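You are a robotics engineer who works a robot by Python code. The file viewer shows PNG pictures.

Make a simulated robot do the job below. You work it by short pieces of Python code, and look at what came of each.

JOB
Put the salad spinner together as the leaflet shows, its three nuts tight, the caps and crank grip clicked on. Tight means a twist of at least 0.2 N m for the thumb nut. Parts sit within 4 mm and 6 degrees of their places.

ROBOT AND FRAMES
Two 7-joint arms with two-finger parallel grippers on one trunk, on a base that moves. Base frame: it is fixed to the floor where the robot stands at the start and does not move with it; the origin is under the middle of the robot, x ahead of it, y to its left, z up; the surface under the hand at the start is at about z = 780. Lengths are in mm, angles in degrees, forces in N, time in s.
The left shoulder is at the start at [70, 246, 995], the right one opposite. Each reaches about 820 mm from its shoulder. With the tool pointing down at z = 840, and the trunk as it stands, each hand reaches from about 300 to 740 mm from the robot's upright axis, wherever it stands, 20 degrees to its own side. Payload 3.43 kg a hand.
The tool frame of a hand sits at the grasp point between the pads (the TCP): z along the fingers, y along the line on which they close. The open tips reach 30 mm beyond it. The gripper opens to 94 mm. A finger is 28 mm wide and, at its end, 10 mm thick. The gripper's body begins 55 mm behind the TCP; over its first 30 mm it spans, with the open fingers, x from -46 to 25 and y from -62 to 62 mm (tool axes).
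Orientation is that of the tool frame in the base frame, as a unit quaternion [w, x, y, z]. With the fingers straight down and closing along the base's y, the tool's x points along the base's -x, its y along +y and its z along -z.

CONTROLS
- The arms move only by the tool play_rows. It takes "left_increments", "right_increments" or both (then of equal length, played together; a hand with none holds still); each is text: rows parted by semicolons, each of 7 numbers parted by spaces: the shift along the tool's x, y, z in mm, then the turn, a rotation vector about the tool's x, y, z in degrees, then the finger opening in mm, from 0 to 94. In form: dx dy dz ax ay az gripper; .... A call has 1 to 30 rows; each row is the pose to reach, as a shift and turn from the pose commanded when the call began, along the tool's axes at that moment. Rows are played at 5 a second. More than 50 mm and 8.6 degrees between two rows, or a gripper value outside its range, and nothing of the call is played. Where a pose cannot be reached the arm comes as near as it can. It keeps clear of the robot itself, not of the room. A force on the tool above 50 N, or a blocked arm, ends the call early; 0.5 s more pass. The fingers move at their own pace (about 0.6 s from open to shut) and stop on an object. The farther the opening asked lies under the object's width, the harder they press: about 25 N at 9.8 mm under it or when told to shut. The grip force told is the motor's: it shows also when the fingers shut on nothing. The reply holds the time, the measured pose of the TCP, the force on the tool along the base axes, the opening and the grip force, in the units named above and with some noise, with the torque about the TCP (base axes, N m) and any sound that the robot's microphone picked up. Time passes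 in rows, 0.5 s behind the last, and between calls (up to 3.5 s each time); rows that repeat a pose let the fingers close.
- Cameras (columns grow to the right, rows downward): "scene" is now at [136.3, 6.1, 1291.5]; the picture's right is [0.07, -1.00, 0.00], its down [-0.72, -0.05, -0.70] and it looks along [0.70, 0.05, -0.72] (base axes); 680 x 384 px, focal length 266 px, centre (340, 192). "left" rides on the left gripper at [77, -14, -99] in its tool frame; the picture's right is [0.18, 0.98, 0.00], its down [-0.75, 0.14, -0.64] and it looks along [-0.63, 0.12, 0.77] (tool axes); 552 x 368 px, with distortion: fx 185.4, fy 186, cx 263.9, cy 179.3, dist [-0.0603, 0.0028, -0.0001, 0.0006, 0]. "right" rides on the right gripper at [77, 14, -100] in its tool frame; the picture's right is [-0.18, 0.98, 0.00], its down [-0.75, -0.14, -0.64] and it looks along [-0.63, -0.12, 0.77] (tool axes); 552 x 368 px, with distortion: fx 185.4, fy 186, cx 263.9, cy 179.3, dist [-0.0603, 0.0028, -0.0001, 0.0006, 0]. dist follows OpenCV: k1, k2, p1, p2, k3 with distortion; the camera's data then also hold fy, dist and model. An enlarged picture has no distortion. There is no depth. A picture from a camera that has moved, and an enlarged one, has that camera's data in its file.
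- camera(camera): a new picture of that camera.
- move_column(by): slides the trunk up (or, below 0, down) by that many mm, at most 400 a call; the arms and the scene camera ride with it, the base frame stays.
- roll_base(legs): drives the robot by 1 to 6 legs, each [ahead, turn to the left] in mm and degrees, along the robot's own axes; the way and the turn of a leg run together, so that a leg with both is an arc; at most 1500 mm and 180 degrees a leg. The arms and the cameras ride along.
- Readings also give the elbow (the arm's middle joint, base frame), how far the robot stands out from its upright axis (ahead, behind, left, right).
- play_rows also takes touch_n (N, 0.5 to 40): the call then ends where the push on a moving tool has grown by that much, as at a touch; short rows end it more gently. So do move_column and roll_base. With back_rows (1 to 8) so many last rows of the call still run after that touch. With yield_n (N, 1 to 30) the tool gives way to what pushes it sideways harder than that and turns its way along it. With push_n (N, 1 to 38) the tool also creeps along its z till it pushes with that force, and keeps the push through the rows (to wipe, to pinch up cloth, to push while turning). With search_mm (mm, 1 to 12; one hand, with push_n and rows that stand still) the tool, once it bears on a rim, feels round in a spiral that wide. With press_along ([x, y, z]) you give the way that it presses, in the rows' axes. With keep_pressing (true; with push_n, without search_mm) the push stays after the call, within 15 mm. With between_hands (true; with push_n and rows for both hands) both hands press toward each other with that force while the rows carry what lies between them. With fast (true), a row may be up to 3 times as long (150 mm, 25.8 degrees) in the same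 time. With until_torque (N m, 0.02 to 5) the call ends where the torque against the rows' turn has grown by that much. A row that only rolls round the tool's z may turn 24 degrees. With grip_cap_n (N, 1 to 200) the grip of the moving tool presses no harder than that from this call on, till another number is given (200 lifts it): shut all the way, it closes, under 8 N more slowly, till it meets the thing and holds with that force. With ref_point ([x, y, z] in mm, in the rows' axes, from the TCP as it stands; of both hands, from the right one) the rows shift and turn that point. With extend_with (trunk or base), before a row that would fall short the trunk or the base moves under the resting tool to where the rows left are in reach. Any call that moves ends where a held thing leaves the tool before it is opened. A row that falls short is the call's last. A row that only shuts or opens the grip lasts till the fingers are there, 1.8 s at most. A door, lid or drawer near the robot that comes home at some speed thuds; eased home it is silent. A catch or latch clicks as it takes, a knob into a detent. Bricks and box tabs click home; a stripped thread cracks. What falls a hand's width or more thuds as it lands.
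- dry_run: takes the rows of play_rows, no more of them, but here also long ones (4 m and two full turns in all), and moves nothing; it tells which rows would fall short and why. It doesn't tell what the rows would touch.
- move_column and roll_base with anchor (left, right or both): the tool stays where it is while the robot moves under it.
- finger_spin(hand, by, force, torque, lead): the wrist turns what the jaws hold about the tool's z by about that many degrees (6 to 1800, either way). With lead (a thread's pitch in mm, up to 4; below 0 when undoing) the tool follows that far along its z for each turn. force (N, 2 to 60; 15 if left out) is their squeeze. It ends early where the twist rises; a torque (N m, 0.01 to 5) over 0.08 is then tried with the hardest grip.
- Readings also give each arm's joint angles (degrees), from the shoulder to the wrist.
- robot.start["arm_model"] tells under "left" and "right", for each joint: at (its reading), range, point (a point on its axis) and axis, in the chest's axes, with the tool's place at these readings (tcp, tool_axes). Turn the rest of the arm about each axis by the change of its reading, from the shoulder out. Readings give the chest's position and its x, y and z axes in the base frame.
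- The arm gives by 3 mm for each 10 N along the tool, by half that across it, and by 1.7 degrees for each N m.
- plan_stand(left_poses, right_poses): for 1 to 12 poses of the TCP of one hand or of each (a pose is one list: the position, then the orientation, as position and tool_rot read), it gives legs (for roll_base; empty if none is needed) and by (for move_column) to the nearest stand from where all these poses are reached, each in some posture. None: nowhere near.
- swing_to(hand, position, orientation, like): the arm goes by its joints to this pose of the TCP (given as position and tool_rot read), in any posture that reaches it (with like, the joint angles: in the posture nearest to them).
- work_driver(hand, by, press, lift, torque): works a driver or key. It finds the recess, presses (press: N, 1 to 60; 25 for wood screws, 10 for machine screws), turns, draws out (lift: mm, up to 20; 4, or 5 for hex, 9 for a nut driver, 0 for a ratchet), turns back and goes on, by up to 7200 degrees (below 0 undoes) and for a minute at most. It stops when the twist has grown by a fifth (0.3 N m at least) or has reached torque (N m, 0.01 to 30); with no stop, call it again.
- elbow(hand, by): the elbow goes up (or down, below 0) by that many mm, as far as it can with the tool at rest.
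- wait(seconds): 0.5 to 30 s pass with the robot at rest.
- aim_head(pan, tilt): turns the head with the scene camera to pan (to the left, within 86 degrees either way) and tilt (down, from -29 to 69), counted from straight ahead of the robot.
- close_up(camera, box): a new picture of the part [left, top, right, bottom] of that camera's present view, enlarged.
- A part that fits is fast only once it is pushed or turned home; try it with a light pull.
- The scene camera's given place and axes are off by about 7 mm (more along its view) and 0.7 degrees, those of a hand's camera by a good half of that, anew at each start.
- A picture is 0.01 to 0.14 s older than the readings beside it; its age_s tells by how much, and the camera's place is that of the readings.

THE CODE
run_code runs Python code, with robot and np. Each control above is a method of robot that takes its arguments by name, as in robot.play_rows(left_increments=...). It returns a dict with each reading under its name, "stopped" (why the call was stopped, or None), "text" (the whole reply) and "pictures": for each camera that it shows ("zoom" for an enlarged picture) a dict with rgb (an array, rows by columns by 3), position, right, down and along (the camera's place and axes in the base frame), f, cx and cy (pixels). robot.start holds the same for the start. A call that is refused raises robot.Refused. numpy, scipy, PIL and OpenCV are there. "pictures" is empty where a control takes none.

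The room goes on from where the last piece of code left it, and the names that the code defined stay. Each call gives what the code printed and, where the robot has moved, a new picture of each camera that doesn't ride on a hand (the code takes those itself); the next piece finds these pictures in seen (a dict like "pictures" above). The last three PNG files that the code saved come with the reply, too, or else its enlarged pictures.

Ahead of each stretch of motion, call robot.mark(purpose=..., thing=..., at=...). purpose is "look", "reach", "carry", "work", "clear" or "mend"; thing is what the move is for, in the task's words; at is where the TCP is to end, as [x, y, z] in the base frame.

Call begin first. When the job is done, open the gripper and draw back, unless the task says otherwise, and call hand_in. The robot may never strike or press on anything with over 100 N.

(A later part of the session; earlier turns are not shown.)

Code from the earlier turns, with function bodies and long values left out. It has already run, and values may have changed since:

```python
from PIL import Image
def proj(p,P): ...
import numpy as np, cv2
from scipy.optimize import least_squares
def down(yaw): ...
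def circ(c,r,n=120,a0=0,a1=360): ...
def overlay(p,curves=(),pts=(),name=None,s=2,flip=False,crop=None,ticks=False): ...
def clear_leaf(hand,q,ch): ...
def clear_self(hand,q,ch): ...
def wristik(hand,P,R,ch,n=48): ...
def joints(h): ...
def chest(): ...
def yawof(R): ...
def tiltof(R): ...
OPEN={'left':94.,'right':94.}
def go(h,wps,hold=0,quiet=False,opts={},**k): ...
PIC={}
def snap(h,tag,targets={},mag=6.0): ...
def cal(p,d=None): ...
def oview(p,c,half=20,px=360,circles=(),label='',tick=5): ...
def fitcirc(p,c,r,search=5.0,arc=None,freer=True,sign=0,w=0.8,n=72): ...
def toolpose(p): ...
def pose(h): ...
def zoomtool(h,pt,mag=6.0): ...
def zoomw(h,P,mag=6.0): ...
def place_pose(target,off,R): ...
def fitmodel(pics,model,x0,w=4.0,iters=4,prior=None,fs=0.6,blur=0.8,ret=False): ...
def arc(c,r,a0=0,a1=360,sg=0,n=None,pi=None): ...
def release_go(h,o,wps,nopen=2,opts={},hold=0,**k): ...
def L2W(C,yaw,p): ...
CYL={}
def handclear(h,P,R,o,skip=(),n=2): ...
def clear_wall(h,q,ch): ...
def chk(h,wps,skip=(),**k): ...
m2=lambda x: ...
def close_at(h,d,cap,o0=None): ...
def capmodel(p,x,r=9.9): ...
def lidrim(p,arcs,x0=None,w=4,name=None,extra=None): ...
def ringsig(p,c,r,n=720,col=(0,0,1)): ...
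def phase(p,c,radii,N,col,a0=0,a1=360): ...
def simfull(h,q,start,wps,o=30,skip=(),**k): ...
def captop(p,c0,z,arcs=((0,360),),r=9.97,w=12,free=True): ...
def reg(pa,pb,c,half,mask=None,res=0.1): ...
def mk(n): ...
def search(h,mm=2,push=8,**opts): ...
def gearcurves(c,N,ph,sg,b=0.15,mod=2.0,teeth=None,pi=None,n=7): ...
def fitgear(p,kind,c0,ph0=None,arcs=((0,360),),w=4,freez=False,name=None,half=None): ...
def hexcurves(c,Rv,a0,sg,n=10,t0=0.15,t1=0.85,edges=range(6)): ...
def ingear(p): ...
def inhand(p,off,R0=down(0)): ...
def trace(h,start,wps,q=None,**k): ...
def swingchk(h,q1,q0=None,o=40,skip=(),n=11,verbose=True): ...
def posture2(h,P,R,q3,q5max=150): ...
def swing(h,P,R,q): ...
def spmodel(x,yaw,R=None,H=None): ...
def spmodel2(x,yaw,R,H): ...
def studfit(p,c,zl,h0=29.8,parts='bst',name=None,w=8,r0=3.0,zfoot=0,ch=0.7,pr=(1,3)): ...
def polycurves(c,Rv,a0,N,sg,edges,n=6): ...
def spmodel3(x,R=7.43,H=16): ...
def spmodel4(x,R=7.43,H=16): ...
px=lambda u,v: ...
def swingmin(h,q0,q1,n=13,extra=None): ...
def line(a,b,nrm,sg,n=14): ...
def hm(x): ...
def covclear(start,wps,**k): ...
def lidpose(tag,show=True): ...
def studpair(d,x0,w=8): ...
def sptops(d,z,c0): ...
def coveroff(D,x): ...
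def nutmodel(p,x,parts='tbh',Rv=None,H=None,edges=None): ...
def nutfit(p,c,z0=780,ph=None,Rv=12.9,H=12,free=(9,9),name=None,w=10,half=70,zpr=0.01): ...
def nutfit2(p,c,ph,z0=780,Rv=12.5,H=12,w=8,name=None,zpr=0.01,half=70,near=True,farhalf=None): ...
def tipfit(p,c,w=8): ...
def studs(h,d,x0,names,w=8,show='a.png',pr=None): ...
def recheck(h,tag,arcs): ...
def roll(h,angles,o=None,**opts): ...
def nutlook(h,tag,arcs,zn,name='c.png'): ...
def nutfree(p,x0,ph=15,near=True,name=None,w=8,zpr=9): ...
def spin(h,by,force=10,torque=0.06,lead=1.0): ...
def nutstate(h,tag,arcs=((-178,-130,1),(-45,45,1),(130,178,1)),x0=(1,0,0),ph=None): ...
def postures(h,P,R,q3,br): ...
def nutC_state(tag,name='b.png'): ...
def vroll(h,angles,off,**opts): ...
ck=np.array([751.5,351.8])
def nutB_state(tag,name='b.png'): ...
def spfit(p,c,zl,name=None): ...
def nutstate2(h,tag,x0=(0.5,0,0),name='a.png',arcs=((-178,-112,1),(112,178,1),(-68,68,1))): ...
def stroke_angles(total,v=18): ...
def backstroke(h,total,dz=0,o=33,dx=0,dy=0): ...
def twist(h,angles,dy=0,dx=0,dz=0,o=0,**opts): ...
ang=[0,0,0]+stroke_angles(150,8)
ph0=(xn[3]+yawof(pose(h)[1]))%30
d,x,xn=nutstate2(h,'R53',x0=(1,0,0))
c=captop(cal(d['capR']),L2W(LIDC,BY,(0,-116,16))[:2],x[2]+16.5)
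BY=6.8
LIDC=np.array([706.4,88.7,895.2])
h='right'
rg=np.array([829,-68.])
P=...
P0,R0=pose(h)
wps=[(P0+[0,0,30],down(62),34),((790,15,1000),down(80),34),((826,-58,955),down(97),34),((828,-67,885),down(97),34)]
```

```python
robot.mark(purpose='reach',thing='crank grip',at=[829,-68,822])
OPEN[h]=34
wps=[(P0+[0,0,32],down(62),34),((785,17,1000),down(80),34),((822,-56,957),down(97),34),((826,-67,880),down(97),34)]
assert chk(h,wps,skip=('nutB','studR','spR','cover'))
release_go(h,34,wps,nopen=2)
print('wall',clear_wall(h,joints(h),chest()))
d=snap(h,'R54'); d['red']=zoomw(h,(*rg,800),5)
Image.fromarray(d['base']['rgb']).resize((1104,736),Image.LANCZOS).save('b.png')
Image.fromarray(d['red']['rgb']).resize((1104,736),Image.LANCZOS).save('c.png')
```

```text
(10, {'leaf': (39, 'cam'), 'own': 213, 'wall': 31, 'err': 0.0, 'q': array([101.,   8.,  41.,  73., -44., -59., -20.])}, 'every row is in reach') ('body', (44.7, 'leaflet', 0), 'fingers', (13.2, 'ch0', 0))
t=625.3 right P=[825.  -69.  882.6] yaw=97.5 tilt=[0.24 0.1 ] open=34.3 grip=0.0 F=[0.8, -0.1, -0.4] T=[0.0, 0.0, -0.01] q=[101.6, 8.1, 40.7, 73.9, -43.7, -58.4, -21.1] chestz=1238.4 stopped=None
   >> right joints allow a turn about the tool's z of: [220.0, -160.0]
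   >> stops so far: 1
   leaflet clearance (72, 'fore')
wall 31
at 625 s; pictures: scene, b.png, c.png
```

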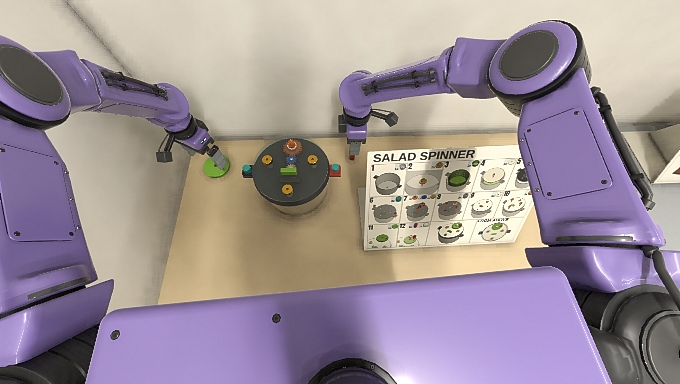

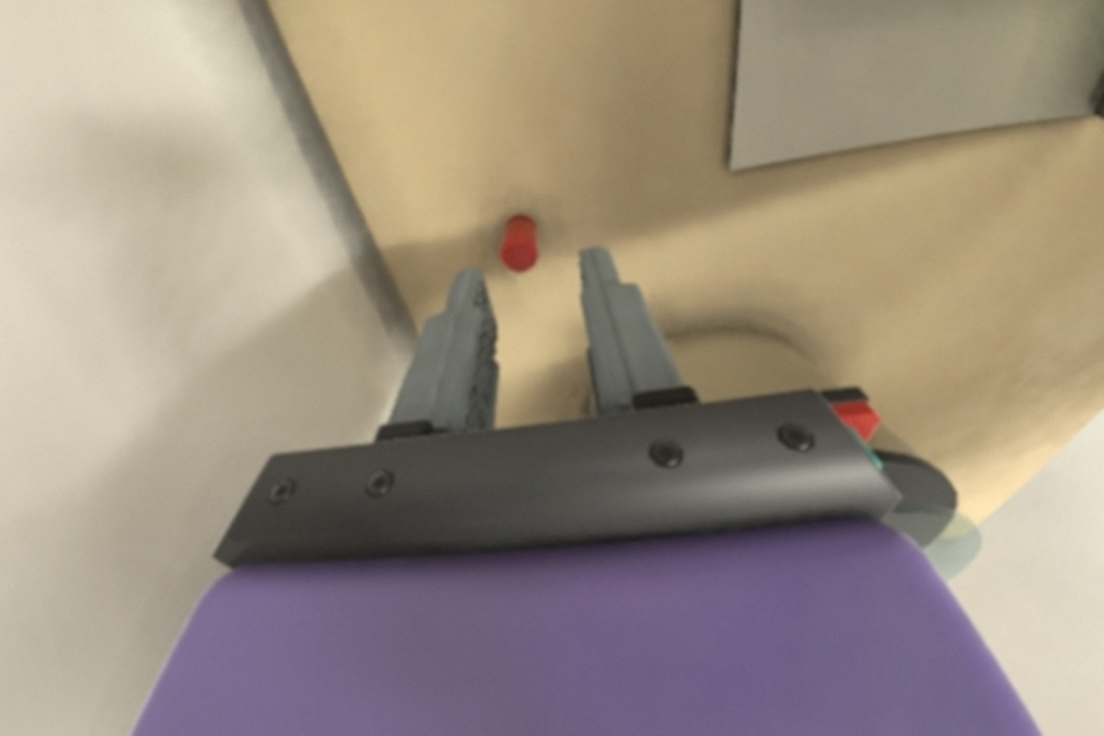

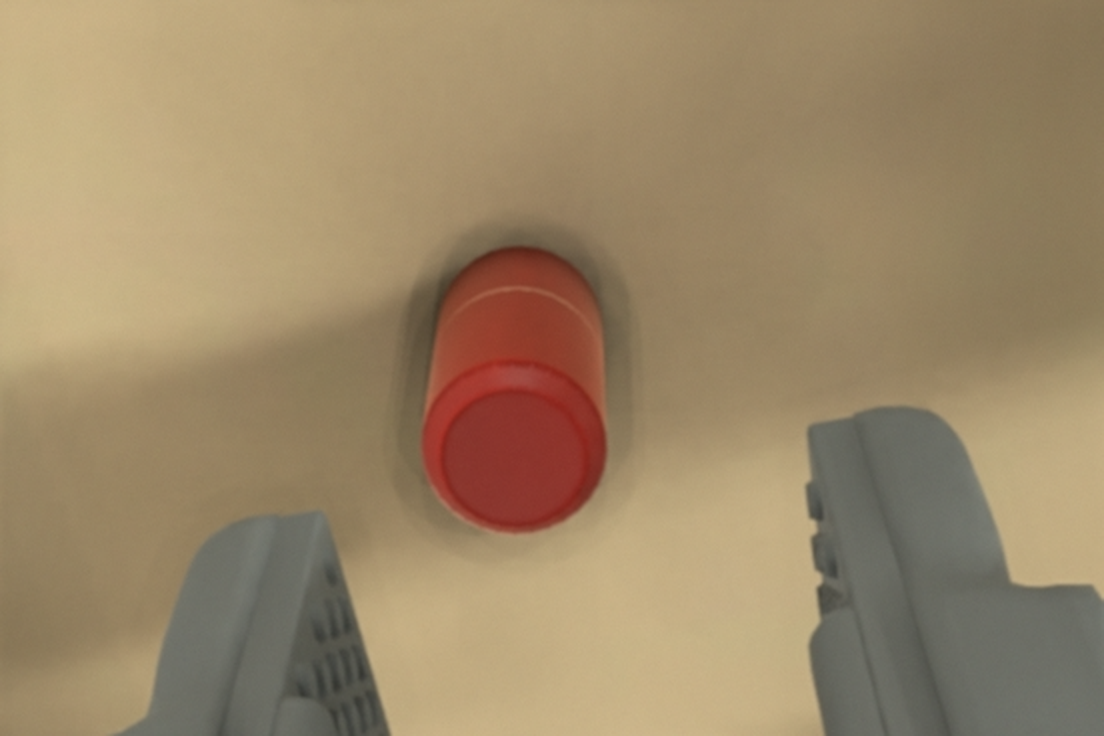

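```python
h='left'; d=snap(h,'L47'); d['crank']=zoomw(h,(*ck,791),3.5); d['hex']=zoomw(h,(*ck,791),6)
pc=cal(d['crank']); ph_=cal(d['hex']); p0=cal(PIC['L26']['crank']); p1=cal(PIC['L26']['crankH'])
aa=np.degrees(np.arctan2(pc['position'][1]-ck[1],pc['position'][0]-ck[0])); print(aa)
def mcr(x):
    # x: cx,cy,R,ztop,Rhex,phase
    return [arc((x[0],x[1],780.3),x[2],aa-55,aa+55,0,pi=0),arc((x[0],x[1],x[3]-0.8),x[2],aa+95,aa+265,0,pi=0)]+[(*c,1) for c in hexcurves((x[0],x[1],x[3]),x[4],x[5],1)]
xc=fitmodel([pc,ph_],mcr,[*ck,39.5,791,7.2,-24.4],w=14,iters=7)
overlay(pc,[np.concatenate([v[0] for v in mcr(xc)])],name='a.png',s=2)
overlay(ph_,[np.concatenate([v[0] for v in mcr(xc)])],name='b.png',s=2)
```

```text
171.77933564233024
  fit [750.81 352.01  39.5  791.95   7.33 -24.46] sd [0.21 0.05 0.17 0.47 0.03 0.87] rms px 0.25 ok 127/129
at 625 s; pictures: a.png, b.png
```

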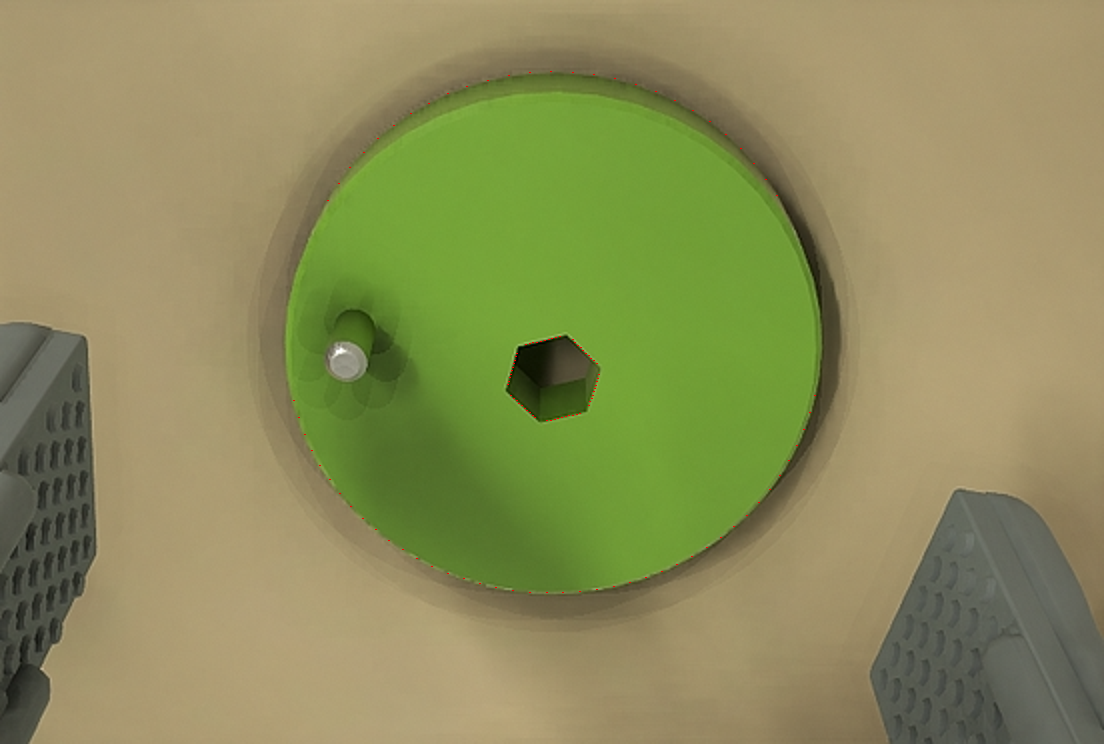

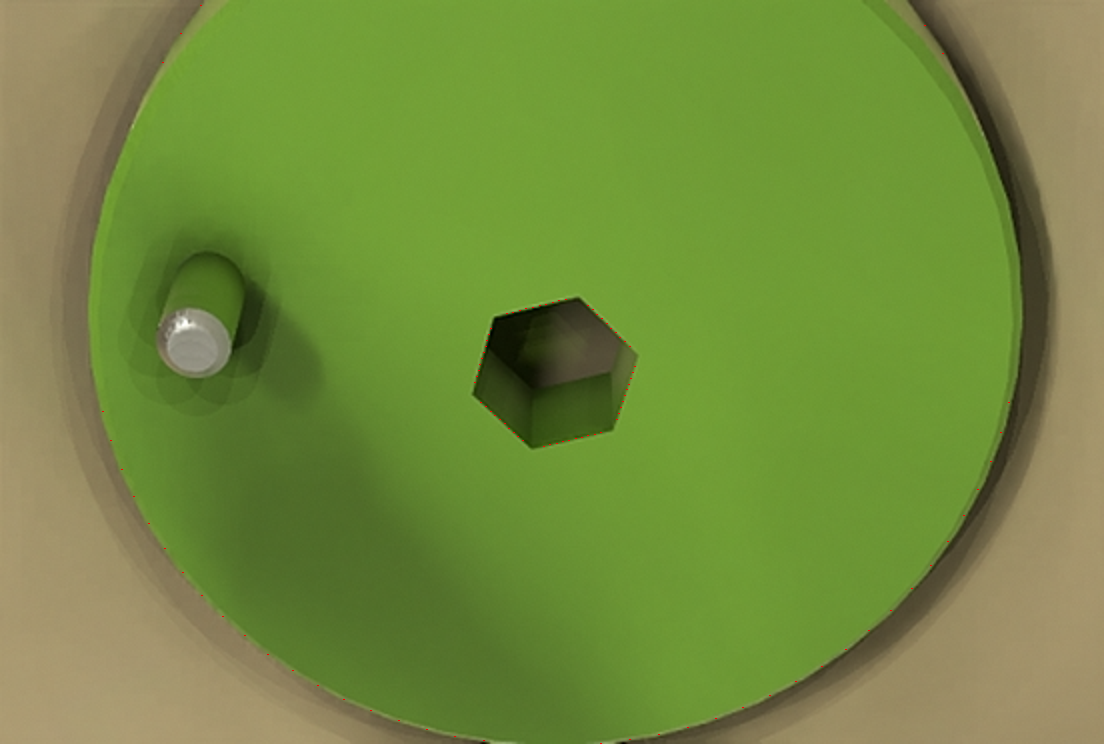

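```python
ck=np.array(xc[:2]); Rc_=down(-20)
Pg=np.array([ck[0]-0.5,ck[1]+0.2,813.0])
robot.mark(purpose='reach',thing='crank',at=[float(v) for v in Pg])
wps=[(Pg+[-0.5,0,25],Rc_,94),(Pg,Rc_,92)]
print(chk(h,wps,skip=('crank',)))
r=go(h,wps,step=16,opts=dict(touch_n=4))
print('wall',clear_wall(h,joints(h),chest()))
d=snap(h,'L48'); d['crank']=zoomw(h,(*ck,791),2.6); d['hex']=zoomw(h,(*ck,791),6)
pc=cal(d['crank']); ph_=cal(d['hex']); aa=np.degrees(np.arctan2(pc['position'][1]-ck[1],pc['position'][0]-ck[0]))
def mcr(x):
    return [arc((x[0],x[1],x[6]+0.3),x[2],aa-50,aa+50,0,pi=0),arc((x[0],x[1],x[3]-0.8),x[2],aa+135,aa+225,0,pi=0)]+[(*c,1) for c in hexcurves((x[0],x[1],x[3]),x[4],x[5],1)]
x2=fitmodel([pc,ph_],mcr,[*xc,780],w=14,iters=7,prior=[99,99,0.01,99,1,99,99])
overlay(pc,[np.concatenate([v[0] for v in mcr(x2)])],name='a.png',s=2)
P,R=toolpose(d['hex']); print('hex top in tool',R.T@(np.array([x2[0],x2[1],x2[3]])-P))
```

```text
(4, {'leaf': (386, 'fore'), 'own': 292, 'wall': 53, 'err': 0.0, 'q': array([101.,  16.,   5.,  66.,  -3., -40., -25.])}, 'every row is in reach') ('body', (62.1, 'leftwall', 2), 'fingers', (58.3, 'leftwall', 1))
True
t=628.2 left P=[752.6 352.9 812.3] yaw=-19.7 tilt=[0.02 0.11] open=93.1 grip=0.0 F=[0.3, 0.0, -0.5] T=[0.01, 0.02, 0.04] q=[100.5, 16.0, 4.8, 65.9, -3.0, -40.6, -24.7] chestz=1238.4 stopped=None
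   >> left joints allow a turn about the tool's z of: [180.0, -230.0]
   >> stops so far: 1
   leaflet clearance (385, 'fore')
wall 53
  fit [752.41 351.55  39.5  791.04   7.34 -24.43 779.34] sd [0.23 0.05 0.01 0.33 0.03 0.67 0.83] rms px 0.21 ok 106/107
hex top in tool [-0.03  0.21 20.95]
at 628 s; pictures: scene, a.png
```

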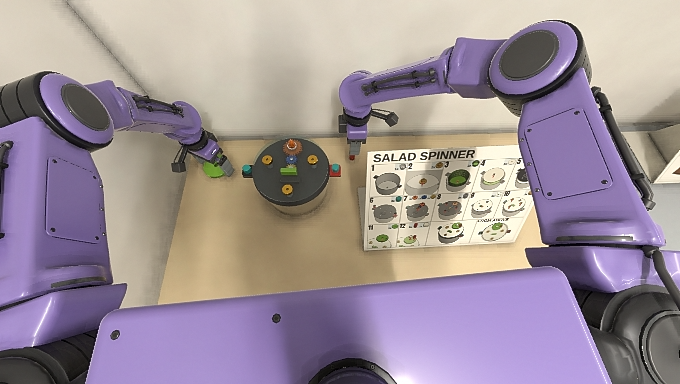

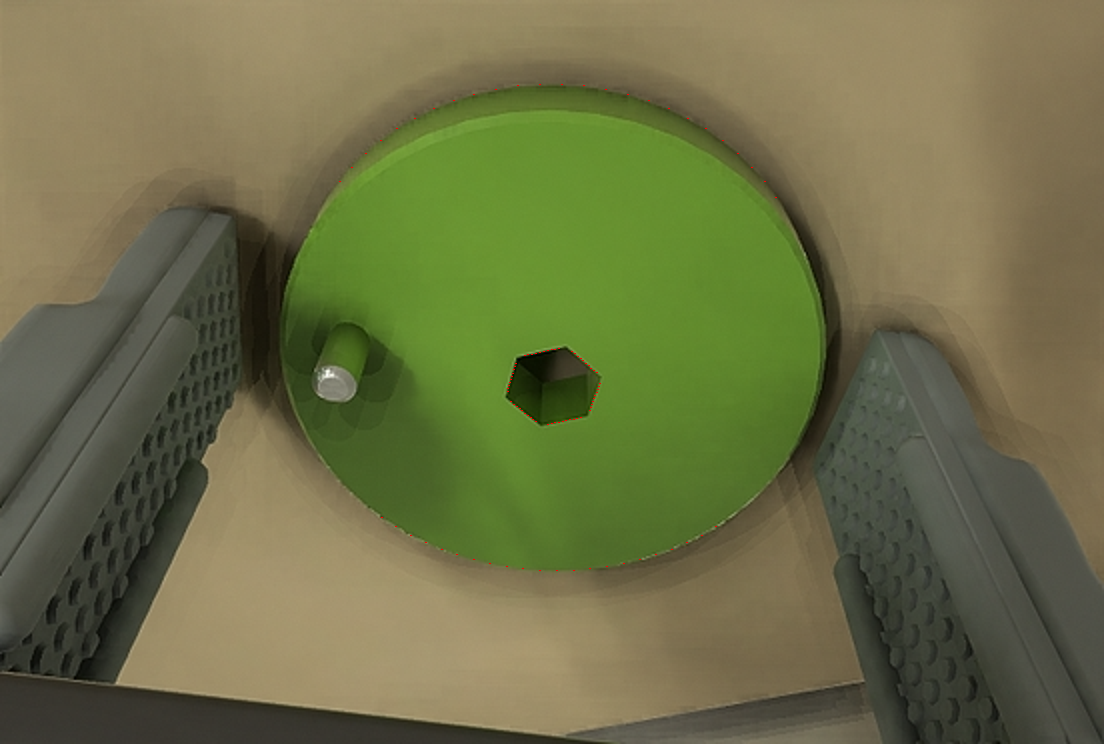

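```python
close_at(h,(0.1,0.2,0),14)
offK=np.array([0,0,32.6])
def crankin(tag,x0=(0,0,11.7,-4.7,0),name='a.png'):
    d=snap(h,tag); d['crank']=zoomtool(h,(0,0,21),2.6); d['hex']=zoomtool(h,(0,0,21),6)
    a=inhand(d['crank'],offK); b=inhand(d['hex'],offK); aa=np.degrees(np.arctan2(a['position'][1],a['position'][0]))
    m=lambda x:[arc((x[0],x[1],x[4]+0.3),39.5,aa-50,aa+50,0,pi=0),arc((x[0],x[1],x[2]-0.8),39.5,aa+135,aa+225,0,pi=0)]+[(*c,1) for c in hexcurves((x[0],x[1],x[2]),7.34,x[3],0)]
    x=fitmodel([a,b],m,x0,w=10,iters=6); overlay(a,[np.concatenate([v[0] for v in m(x)])],name=name,s=2); return d,x
d,xk=crankin('L49')
O=L2W(LIDC,BY,(65.2,0,0)); print(O)
P0,R0=pose(h); RtK=down(15.4); PtK=np.array([O[0],O[1],938+32.6+62])
wps=[(P0+[0,-3,60],Rc_,0),((757,300,990),down(-10),0),((768,170,1035),down(8),0),(PtK,RtK,0)]
print(chk(h,wps,skip=('crank',))); qe=trace(h,(P0,R0),wps)
qe=trace(h,(PtK,RtK),[(PtK-[0,0,82],RtK,0)],q=qe)
```

```text
t=629.5 left P=[751.9 353.5 812.3] yaw=-19.7 tilt=[0.02 0.11] open=79.3 grip=12.1 F=[0.0, -0.4, 0.2] T=[0.03, 0.01, 0.0] q=[100.6, 16.1, 4.8, 65.9, -3.0, -40.6, -24.8] chestz=1238.4 stopped=None
   >> left_mean force: [-0.32, -0.08, 1.22]
   >> right_mean force: [0.18, 0.54, -0.24]
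   >> left joints allow a turn about the tool's z of: [180.0, -230.0]
   >> stops so far: 1
  fit [ 0.85 -0.16 10.85 -4.46 -0.96] sd [0.17 0.03 0.24 0.67 0.63] rms px 0.20 ok 106/107
[771.14  96.42 895.2 ]
(13, {'leaf': (151, 'cam'), 'own': 195, 'wall': 52, 'err': 0.0, 'q': array([139., -16.,  11.,  89.,  21., -55.,  33.])}, 'every row is in reach') ('body', (61.2, 'backwall', 0), 'fingers', (63.1, 'orPin', 12))
True
    [752. 353. 828.] [103.  16.   4.  68.  -3. -41. -25.] 298 (389, 'fore') 52 0.0
    [752. 351. 857.] [109.  16.   3.  73.  -3. -42. -24.] 295 (390, 'body') 55 0.0
    [753. 342. 890.] [115.  15.   2.  77.  -2. -44. -21.] 287 (374, 'body') 56 0.0
    [754. 329. 922.] [120.  13.   1.  81.  -0. -45. -17.] 277 (357, 'body') 57 0.0
    [756. 315. 954.] [125.  11.   1.  84.   2. -48. -13.] 265 (342, 'body') 58 0.0
    [757. 295. 982.] [130.   8.   1.  87.   4. -50.  -8.] 251 (323, 'body') 59 0.0
    [ 760.  267. 1001.] [133.   4.   2.  89.   7. -51.  -1.] 237 (298, 'body') 60 0.0
    [ 763.  235. 1013.] [135.   0.   3.  90.  10. -52.   6.] 225 (270, 'body') 62 0.0
    [ 765.  202. 1024.] [137.  -4.   5.  91.  13. -53.  12.] 215 (243, 'body') 64 0.0
    [ 768.  169. 1031.] [138.  -8.   6.  91.  17. -54.  20.] 207 (216, 'body') 67 0.0
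    [ 770.  134. 1034.] [139. -12.   8.  90.  19. -55.  25.] 201 (188, 'body') 70 0.0
    [ 771.  108. 1033.] [139. -15.  10.  90.  21. -55.  30.] 196 (163, 'cam') 73 0.0
    [ 771.   96. 1033.] [139. -17.  10.  89.  22. -55.  32.] 195 (151, 'cam') 74 0.0
    [ 771.   96. 1017.] [137. -17.  10.  89.  22. -53.  32.] 197 (144, 'cam') 74 0.0
    [771.  96. 988.] [133. -18.   9.  88.  21. -50.  30.] 204 (133, 'cam') 74 0.0
    [771.  96. 963.] [129. -19.   8.  87.  20. -47.  29.] 210 (127, 'cam') 74 0.0
    [771.  96. 951.] [127. -19.   8.  86.  20. -46.  29.] 213 (126, 'cam') 74 0.0
at 630 s; pictures: scene, a.png
```

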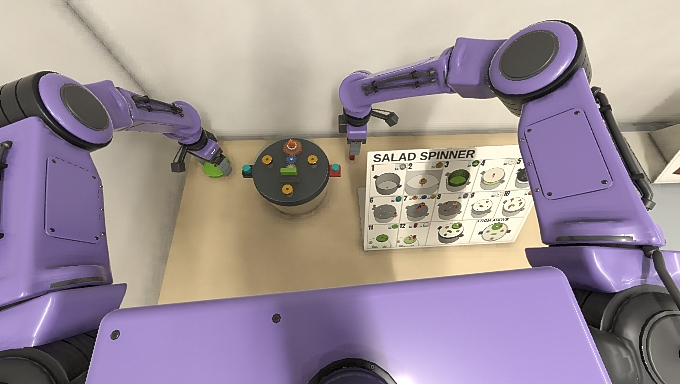

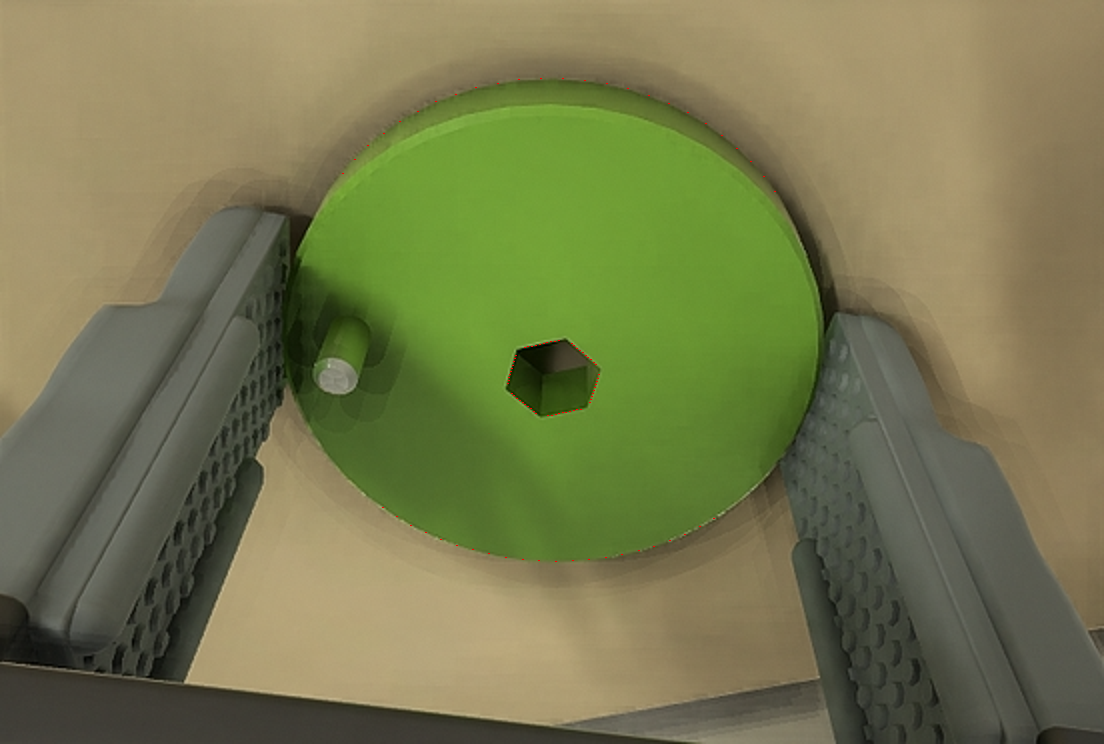

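```python
wps=[(P0+[0,-3,60],Rc_,0),((757,300,985),down(-10),0)]
qa=trace(h,(P0,R0),wps)
PV=np.array([772,178,1002.])
for q3 in (20,26):
    q1=postures(h,PV,RtK,q3,-1); print(q1.round()); swingchk(h,q1,qa,o=80,n=7,skip=('crank',))
    qe=trace(h,(PV,RtK),[((771,96.4,990),RtK,0),((771,96.4,950),RtK,0)],q=q1)
```

```text
[752. 353. 827.] [103.  16.   4.  68.  -3. -41. -25.] 298 (388, 'fore') 52 0.0
    [752. 351. 856.] [108.  16.   3.  72.  -3. -42. -24.] 295 (390, 'body') 55 0.0
    [753. 342. 889.] [114.  15.   2.  77.  -2. -44. -21.] 288 (375, 'body') 56 0.0
    [754. 329. 920.] [120.  13.   1.  81.  -0. -45. -17.] 277 (358, 'body') 57 0.0
    [756. 315. 951.] [125.  11.   1.  84.   2. -47. -13.] 266 (342, 'body') 58 0.0
    [757. 305. 974.] [128.   9.   1.  86.   3. -49. -10.] 256 (332, 'body') 58 0.0
    [757. 300. 985.] [130.   9.   1.  87.   4. -50.  -8.] 252 (328, 'body') 58 0.0
[130.   8.  20.  89. -14. -55.  46.]
   [757. 299. 986.] leaf 327 own 252 wall 59 [ 0. -0.] -10 (64.5, 'backwall') (69.7, 'capL')
   [760. 278. 986.] leaf 308 own 249 wall 57 [-0. -0.] -6 (64.2, 'backwall') (59.9, 'cover')
   [763. 257. 988.] leaf 289 own 246 wall 56 [-1. -1.] -2 (63.5, 'backwall') (49.3, 'cover')
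   [766. 237. 990.] leaf 272 own 243 wall 56 [-1. -1.] 3 (63.8, 'backwall') (45.8, 'cover')
   [768. 217. 993.] leaf 254 own 240 wall 57 [-1. -0.] 7 (64.9, 'backwall') (48.0, 'cover')
   [770. 197. 997.] leaf 238 own 237 wall 59 [-0. -0.] 11 (66.1, 'backwall') (51.7, 'cover')
   [ 772.  178. 1002.] leaf 215 own 234 wall 61 [0. 0.] 15 (68.3, 'backwall') (40.9, 'orPin')
    [ 772.  163. 1000.] [129.   7.  21.  89. -14. -54.  47.] 231 (200, 'cam') 64 0.0
    [771. 135. 996.] [129.   4.  22.  89. -13. -54.  50.] 226 (172, 'cam') 68 0.0
    [771. 104. 984.] [127.  -0.  24.  88. -13. -52.  52.] 224 (139, 'cam') 73 0.0
    [771.  96. 962.] [124.  -2.  23.  87. -14. -50.  53.] 228 (127, 'cam') 74 0.0
    [771.  96. 950.] [123.  -2.  23.  86. -15. -49.  53.] 231 (126, 'cam') 74 0.0
[127.  14.  26.  89. -23. -58.  53.]
   [757. 299. 986.] leaf 327 own 252 wall 59 [ 0. -0.] -10 (64.5, 'backwall') (69.7, 'capL')
   [758. 276. 984.] leaf 306 own 250 wall 57 [-1. -1.] -6 (64.5, 'backwall') (56.7, 'cover')
   [760. 255. 984.] leaf 287 own 249 wall 57 [-2. -1.] -2 (63.9, 'backwall') (44.2, 'cover')
   [762. 234. 986.] leaf 268 own 247 wall 57 [-2. -1.] 2 (64.3, 'backwall') (41.1, 'cover')
   [764. 214. 989.] leaf 251 own 246 wall 58 [-2. -1.] 7 (65.3, 'backwall') (43.9, 'cover')
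   [768. 196. 995.] leaf 236 own 244 wall 59 [-1. -0.] 11 (66.5, 'backwall') (49.0, 'cover')
   [ 772.  178. 1002.] leaf 215 own 242 wall 61 [0. 0.] 15 (68.3, 'backwall') (40.9, 'orPin')
    [ 772.  163. 1000.] [127.  12.  27.  89. -23. -58.  54.] 239 (200, 'cam') 64 0.0
    [771. 135. 996.] [126.   9.  28.  89. -22. -57.  57.] 233 (172, 'cam') 68 0.0
    [771. 104. 984.] [125.   5.  29.  88. -22. -55.  59.] 231 (139, 'cam') 73 0.0
    [771.  96. 962.] [122.   3.  29.  87. -23. -53.  59.] 234 (127, 'cam') 74 0.0
    [771.  96. 950.] [120.   2.  28.  86. -24. -52.  59.] 236 (126, 'cam') 74 0.0
at 630 s; pictures: none, as the robot has not moved
```

```python
robot.mark(purpose='carry',thing='crank',at=[771,96.4,950.5])
go(h,wps)
q1=postures(h,PV,RtK,21,-1); m=swingmin(h,joints(h),q1); print(m)
assert m['wall']>45
swing(h,PV,RtK,q1)
d,xk=crankin('L50',xk)
d['O']=zoomw(h,O+[0,0,32],6)
Image.fromarray(d['base']['rgb']).resize((1104,736),Image.LANCZOS).save('b.png')
Image.fromarray(d['O']['rgb']).resize((1104,736),Image.LANCZOS).save('c.png')
```

```text
t=631.4 left P=[755.9 299.4 985.5] yaw=-10.0 tilt=[0. 0.] open=79.3 grip=12.5 F=[0.4, 0.5, -1.0] T=[0.0, -0.01, -0.02] q=[130.0, 9.0, 1.1, 86.9, 3.6, -50.4, -7.5] chestz=1238.4 stopped=None
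   >> left joints allow a turn about the tool's z of: [210.0, -210.0]
   >> stops so far: 1
   leaflet clearance (327, 'body')
{'leaf': 215, 'wall': 56, 'own': 235, 'tilt': 1, 'zmin': 986, 'ex': 999}
t=632.9 left P=[ 771.7  177.2 1000.9] yaw=15.3 tilt=[ 0.14 -0.21] open=79.3 grip=12.1 F=[-0.2, -1.2, -0.8] T=[0.03, -0.04, 0.0] q=[130.1, 7.9, 19.4, 89.2, -12.9, -54.5, 44.6] chestz=1236.0 stopped=None
   >> stops so far: 1
   wall 62 leaf (214, 'cam')
  fit [ 0.91 -0.15 10.74 -4.38 -1.11] sd [0.17 0.03 0.24 0.67 0.64] rms px 0.19 ok 107/107
at 633 s; pictures: scene, a.png, b.png, c.png
```

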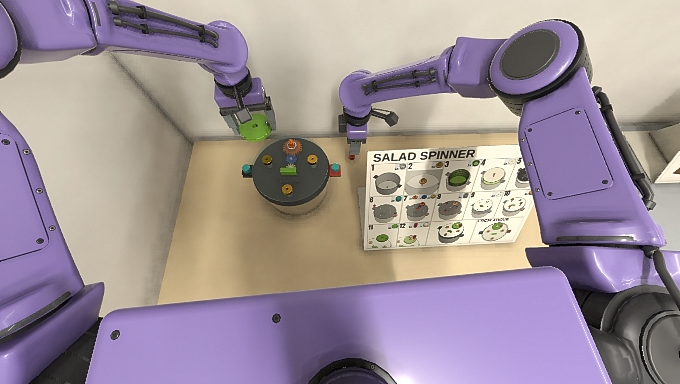

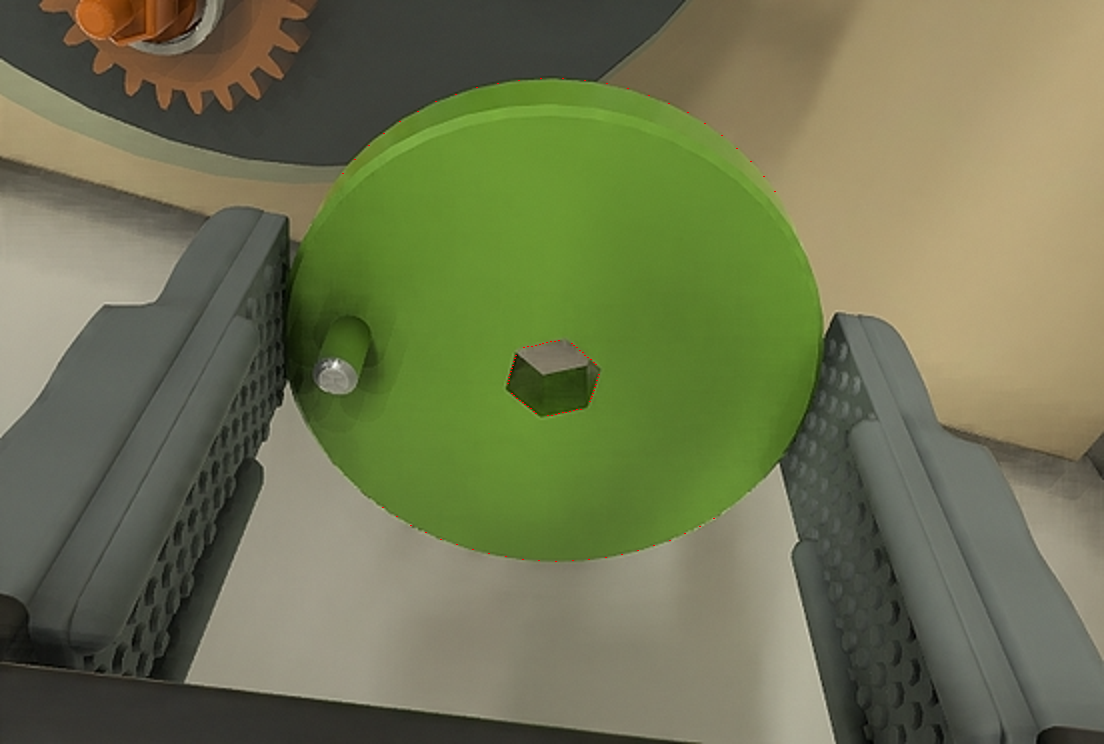

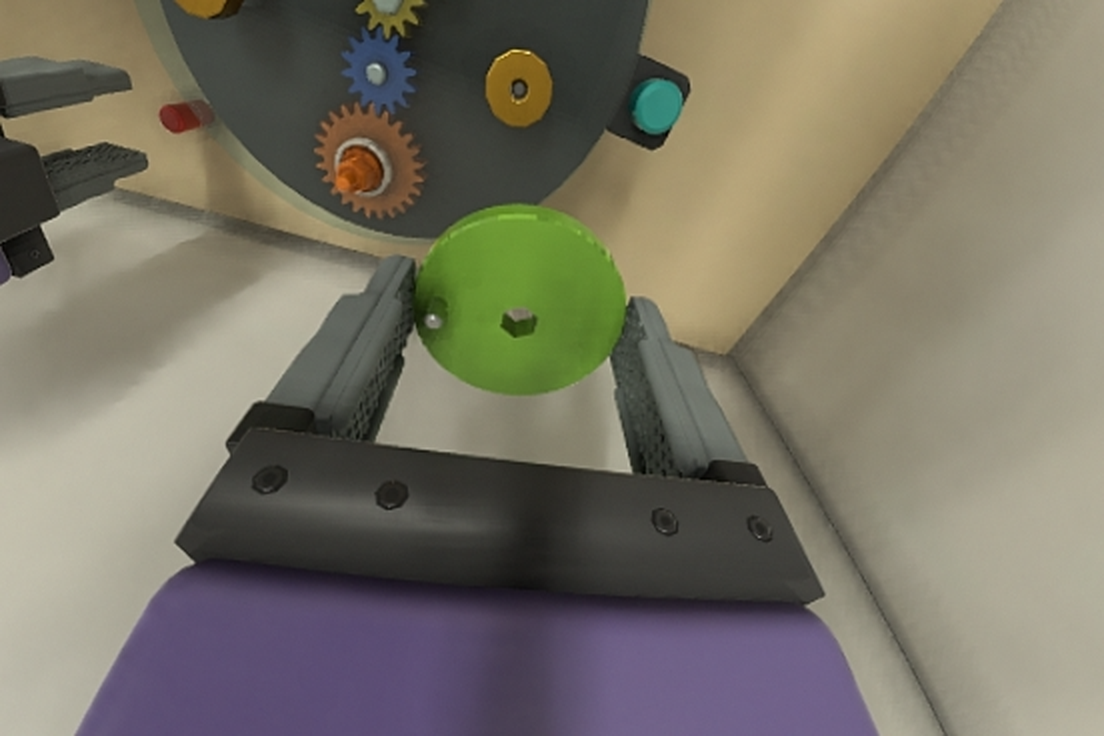

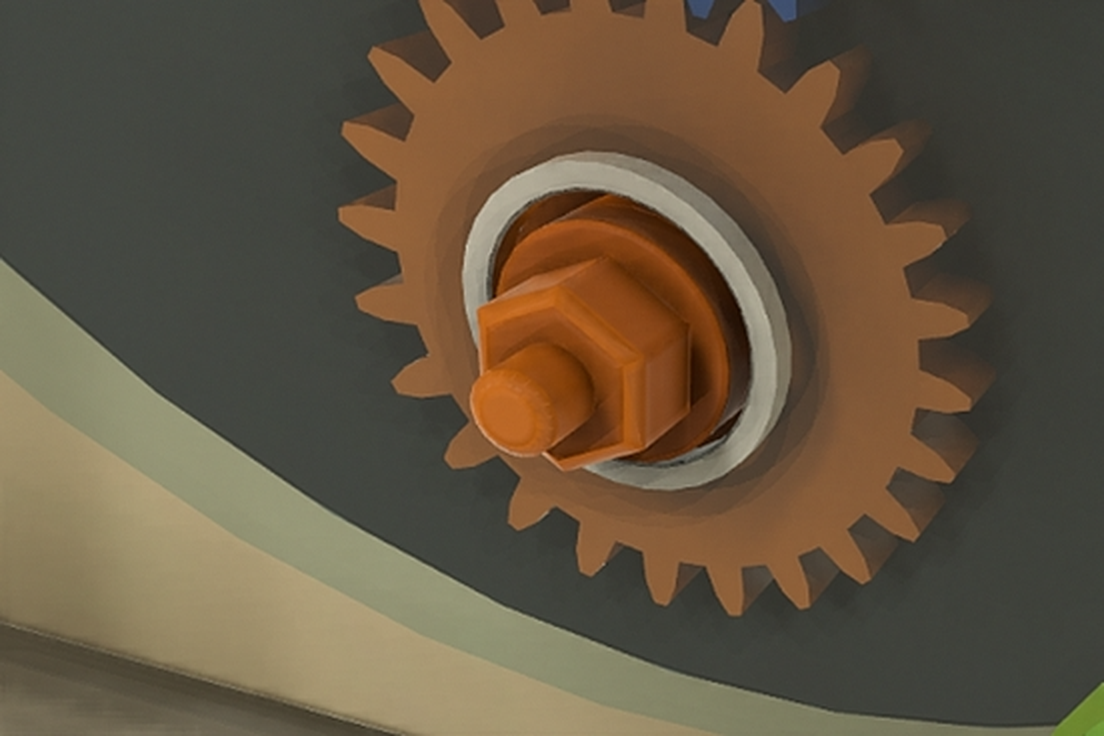

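```python
x=lidrim(cal(d['base']),[(-60,45,1),(70,80,1),(100,112,1)]); zl=894.4
pO=cal(d['O']); aa=np.degrees(np.arctan2(pO['position'][1]-O[1],pO['position'][0]-O[0])); print('cam dir',aa)
def mO(x):
    # cx,cy,phase,zhub,zhex
    near=[k for k in range(6) if abs((10.6+60*k+30-aa+180)%360-180)<65]
    return hexcurves((x[0],x[1],x[3]),6.93,x[2],0,edges=near)+hexcurves((x[0],x[1],x[4]),6.93,x[2],0,edges=near)+[arc((x[0],x[1],x[3]-0.3),9.0,aa-75,aa+75,0)]
xo=fitmodel(pO,mO,[O[0],O[1],10.6,917,928],w=10,iters=7,prior=[99,99,99,0.01,99])
overlay(pO,[np.concatenate([v[0] for v in mO(xo)]),circ((xo[0],xo[1],937),3)],name='a.png',s=2)
Image.fromarray(np.hstack([oview(pO,np.array([xo[0],xo[1],z]),14,520,circles=[(xo[0],xo[1],rr)],label=str(z)) for z,rr in ((917,9),(xo[4],6.93),(937,2))])).save('b.png')
def landmarks(d,zl=894.4,show=None):
    out={}
    cB=L2W(LIDC,BY,(26.4,0,0)); cB[2]=zl+13.1; d['pB']=zoomw(h,cB,6); out['B']=fitcirc(cal(d['pB']),cB,4,search=2.5,sign=-1)[0]
    return out
lm0=landmarks(d); print(lm0)
```

```text
fit [706.59  87.35 894.  ] sd [0.6  0.33 0.92] rms px 0.13 ok 50/63
cam dir 144.7258049990324
  fit [770.69  96.93  25.13 917.   931.08] sd [0.09 0.06 1.74 0.01 0.24] rms px 0.64 ok 34/77
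{'B': array([733.11,  91.2 , 907.5 ])}
at 633 s; pictures: a.png, b.png
```

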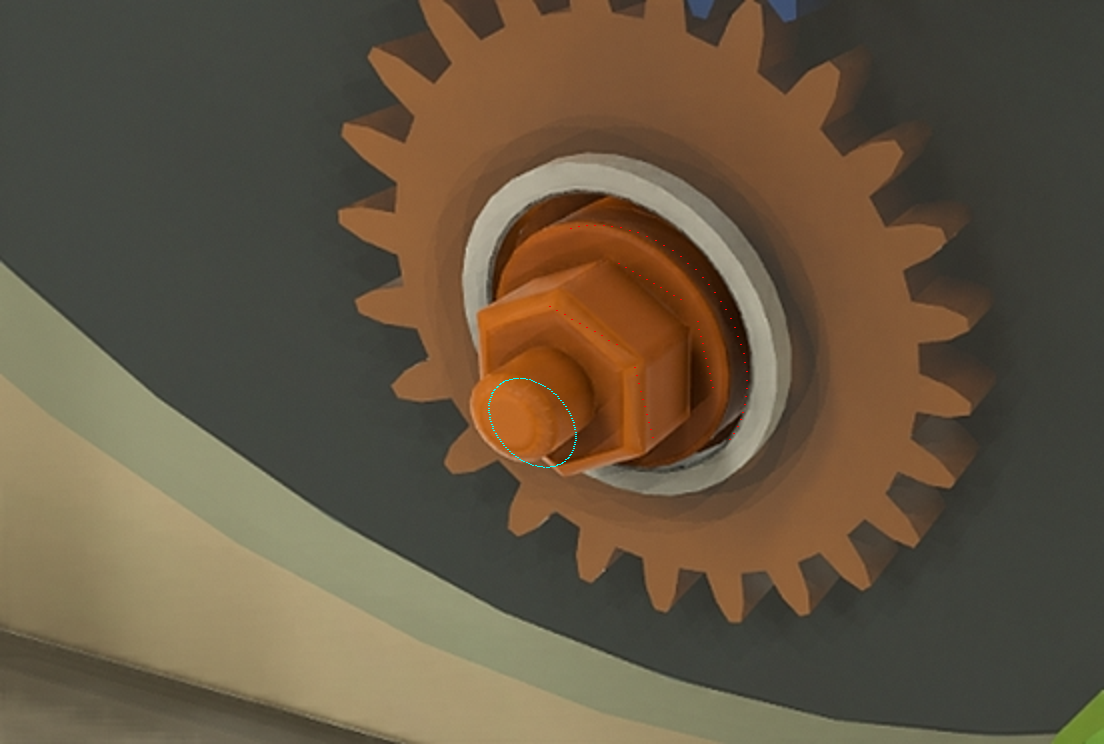

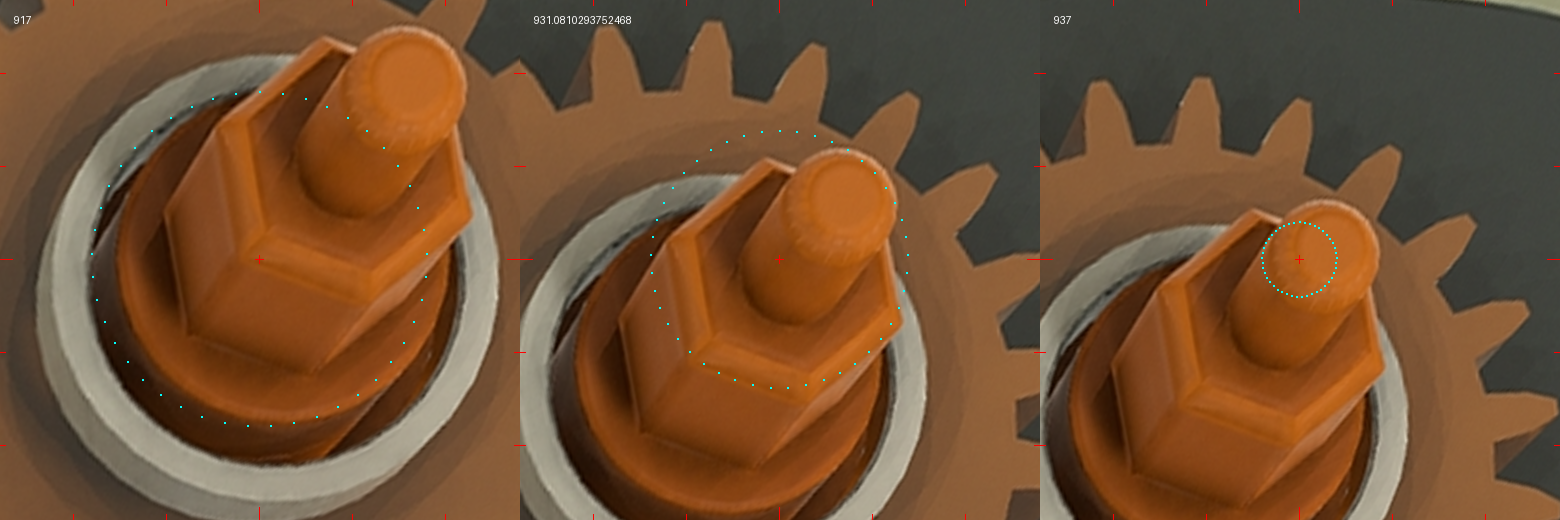

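```python
print(pO['rgb'].shape)
top=np.array([(479,310),(556,290),(645,361),(646,453),(565,475)])/2-0.25; bot=np.array([(603,259),(690,327),(690,415)])/2-0.25; pin=np.array([509,418])/2-0.25
def res(x,zb):
    V=lambda ks,z:np.array([[x[0]+6.93*np.cos(np.radians(x[2]+60*k)),x[1]+6.93*np.sin(np.radians(x[2]+60*k)),z] for k in ks])
    return np.r_[(proj(pO,V([4,3,2,1,0],x[3]))-top).ravel(),(proj(pO,V([3,2,1],zb))-bot).ravel(),(proj(pO,[x[0],x[1],x[4]])-pin).ravel()]
for zb in (917,918,919,920):
    s=least_squares(res,[771,96.4,10.6,928,938],args=(zb,)); print(zb,s.x,np.sqrt(np.mean(s.fun**2)))
```

```text
(372, 552, 3)
917 [771.2   95.47  10.76 927.   936.91] 1.1311916946087586
918 [770.83  95.73  10.75 927.88 937.74] 1.160722309220218
919 [770.46  96.    10.74 928.77 938.56] 1.2129625213280986
920 [770.08  96.27  10.73 929.65 939.39] 1.2858664778228175
at 633 s; pictures: none, as the robot has not moved
```

```python
Ow=np.array([771.3,95.6]); dOB=Ow-lm0['B'][:2]
RtK=down(15.15); hk=offK+down(0).T@np.array([xk[0],xk[1],xk[4]]); print(hk)
Pk=place_pose([*Ow,937.3+5],hk,RtK); print(Pk)
wps=[(Pk+[0,18,16],RtK,0),(Pk,RtK,0)]
assert chk(h,wps,skip=('crank',),step=25)
go(h,wps,step=25)
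def crankstate(tag,name='a.png'):
    d,xk_=crankin(tag,xk,name=name); lm=landmarks(d); P,R=toolpose(d['pB'])
    kb=P+R@(offK+down(0).T@np.array([xk_[0],xk_[1],xk_[4]])); e=np.r_[lm['B'][:2]+dOB-kb[:2],kb[2]]
    print('hex-crank',e[:2],'crank bottom z',kb[2],'crank phase',(xk_[3]+yawof(R))%60,'tilt',tiltof(R)); return d,e
d,e=crankstate('L51')
Image.fromarray(d['pB']['rgb']).resize((1104,744),Image.LANCZOS).save('b.png')
```

```text
[-0.91 -0.15 33.71]
[770.38  95.51 976.01]
(6, {'leaf': (129, 'cam'), 'own': 223, 'wall': 62, 'err': 0.0, 'q': array([127.,  -2.,  23.,  88., -11., -51.,  52.])}, 'every row is in reach') ('body', (68.6, 'backwall', 0), 'fingers', (6.5, 'orPin', 5))
t=634.4 left P=[770.6  97.2 977.2] yaw=15.3 tilt=[0.11 0.02] open=79.3 grip=11.7 F=[-0.5, 0.0, -0.3] T=[0.04, 0.01, 0.01] q=[126.9, -2.2, 23.3, 87.7, -11.9, -51.3, 52.2] chestz=1236.1 stopped=None
   >> left joints allow a turn about the tool's z of: [260.0, -90.0]
   >> stops so far: 1
   leaflet clearance (129, 'cam')
  fit [ 0.91 -0.15 10.74 -4.44 -1.12] sd [0.17 0.03 0.24 0.67 0.63] rms px 0.23 ok 107/107
hex-crank [-0.85 -0.14] crank bottom z 943.6095008594125 crank phase 10.73780388243997 tilt [0.09 0.18]
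at 634 s; pictures: scene, a.png, b.png
```

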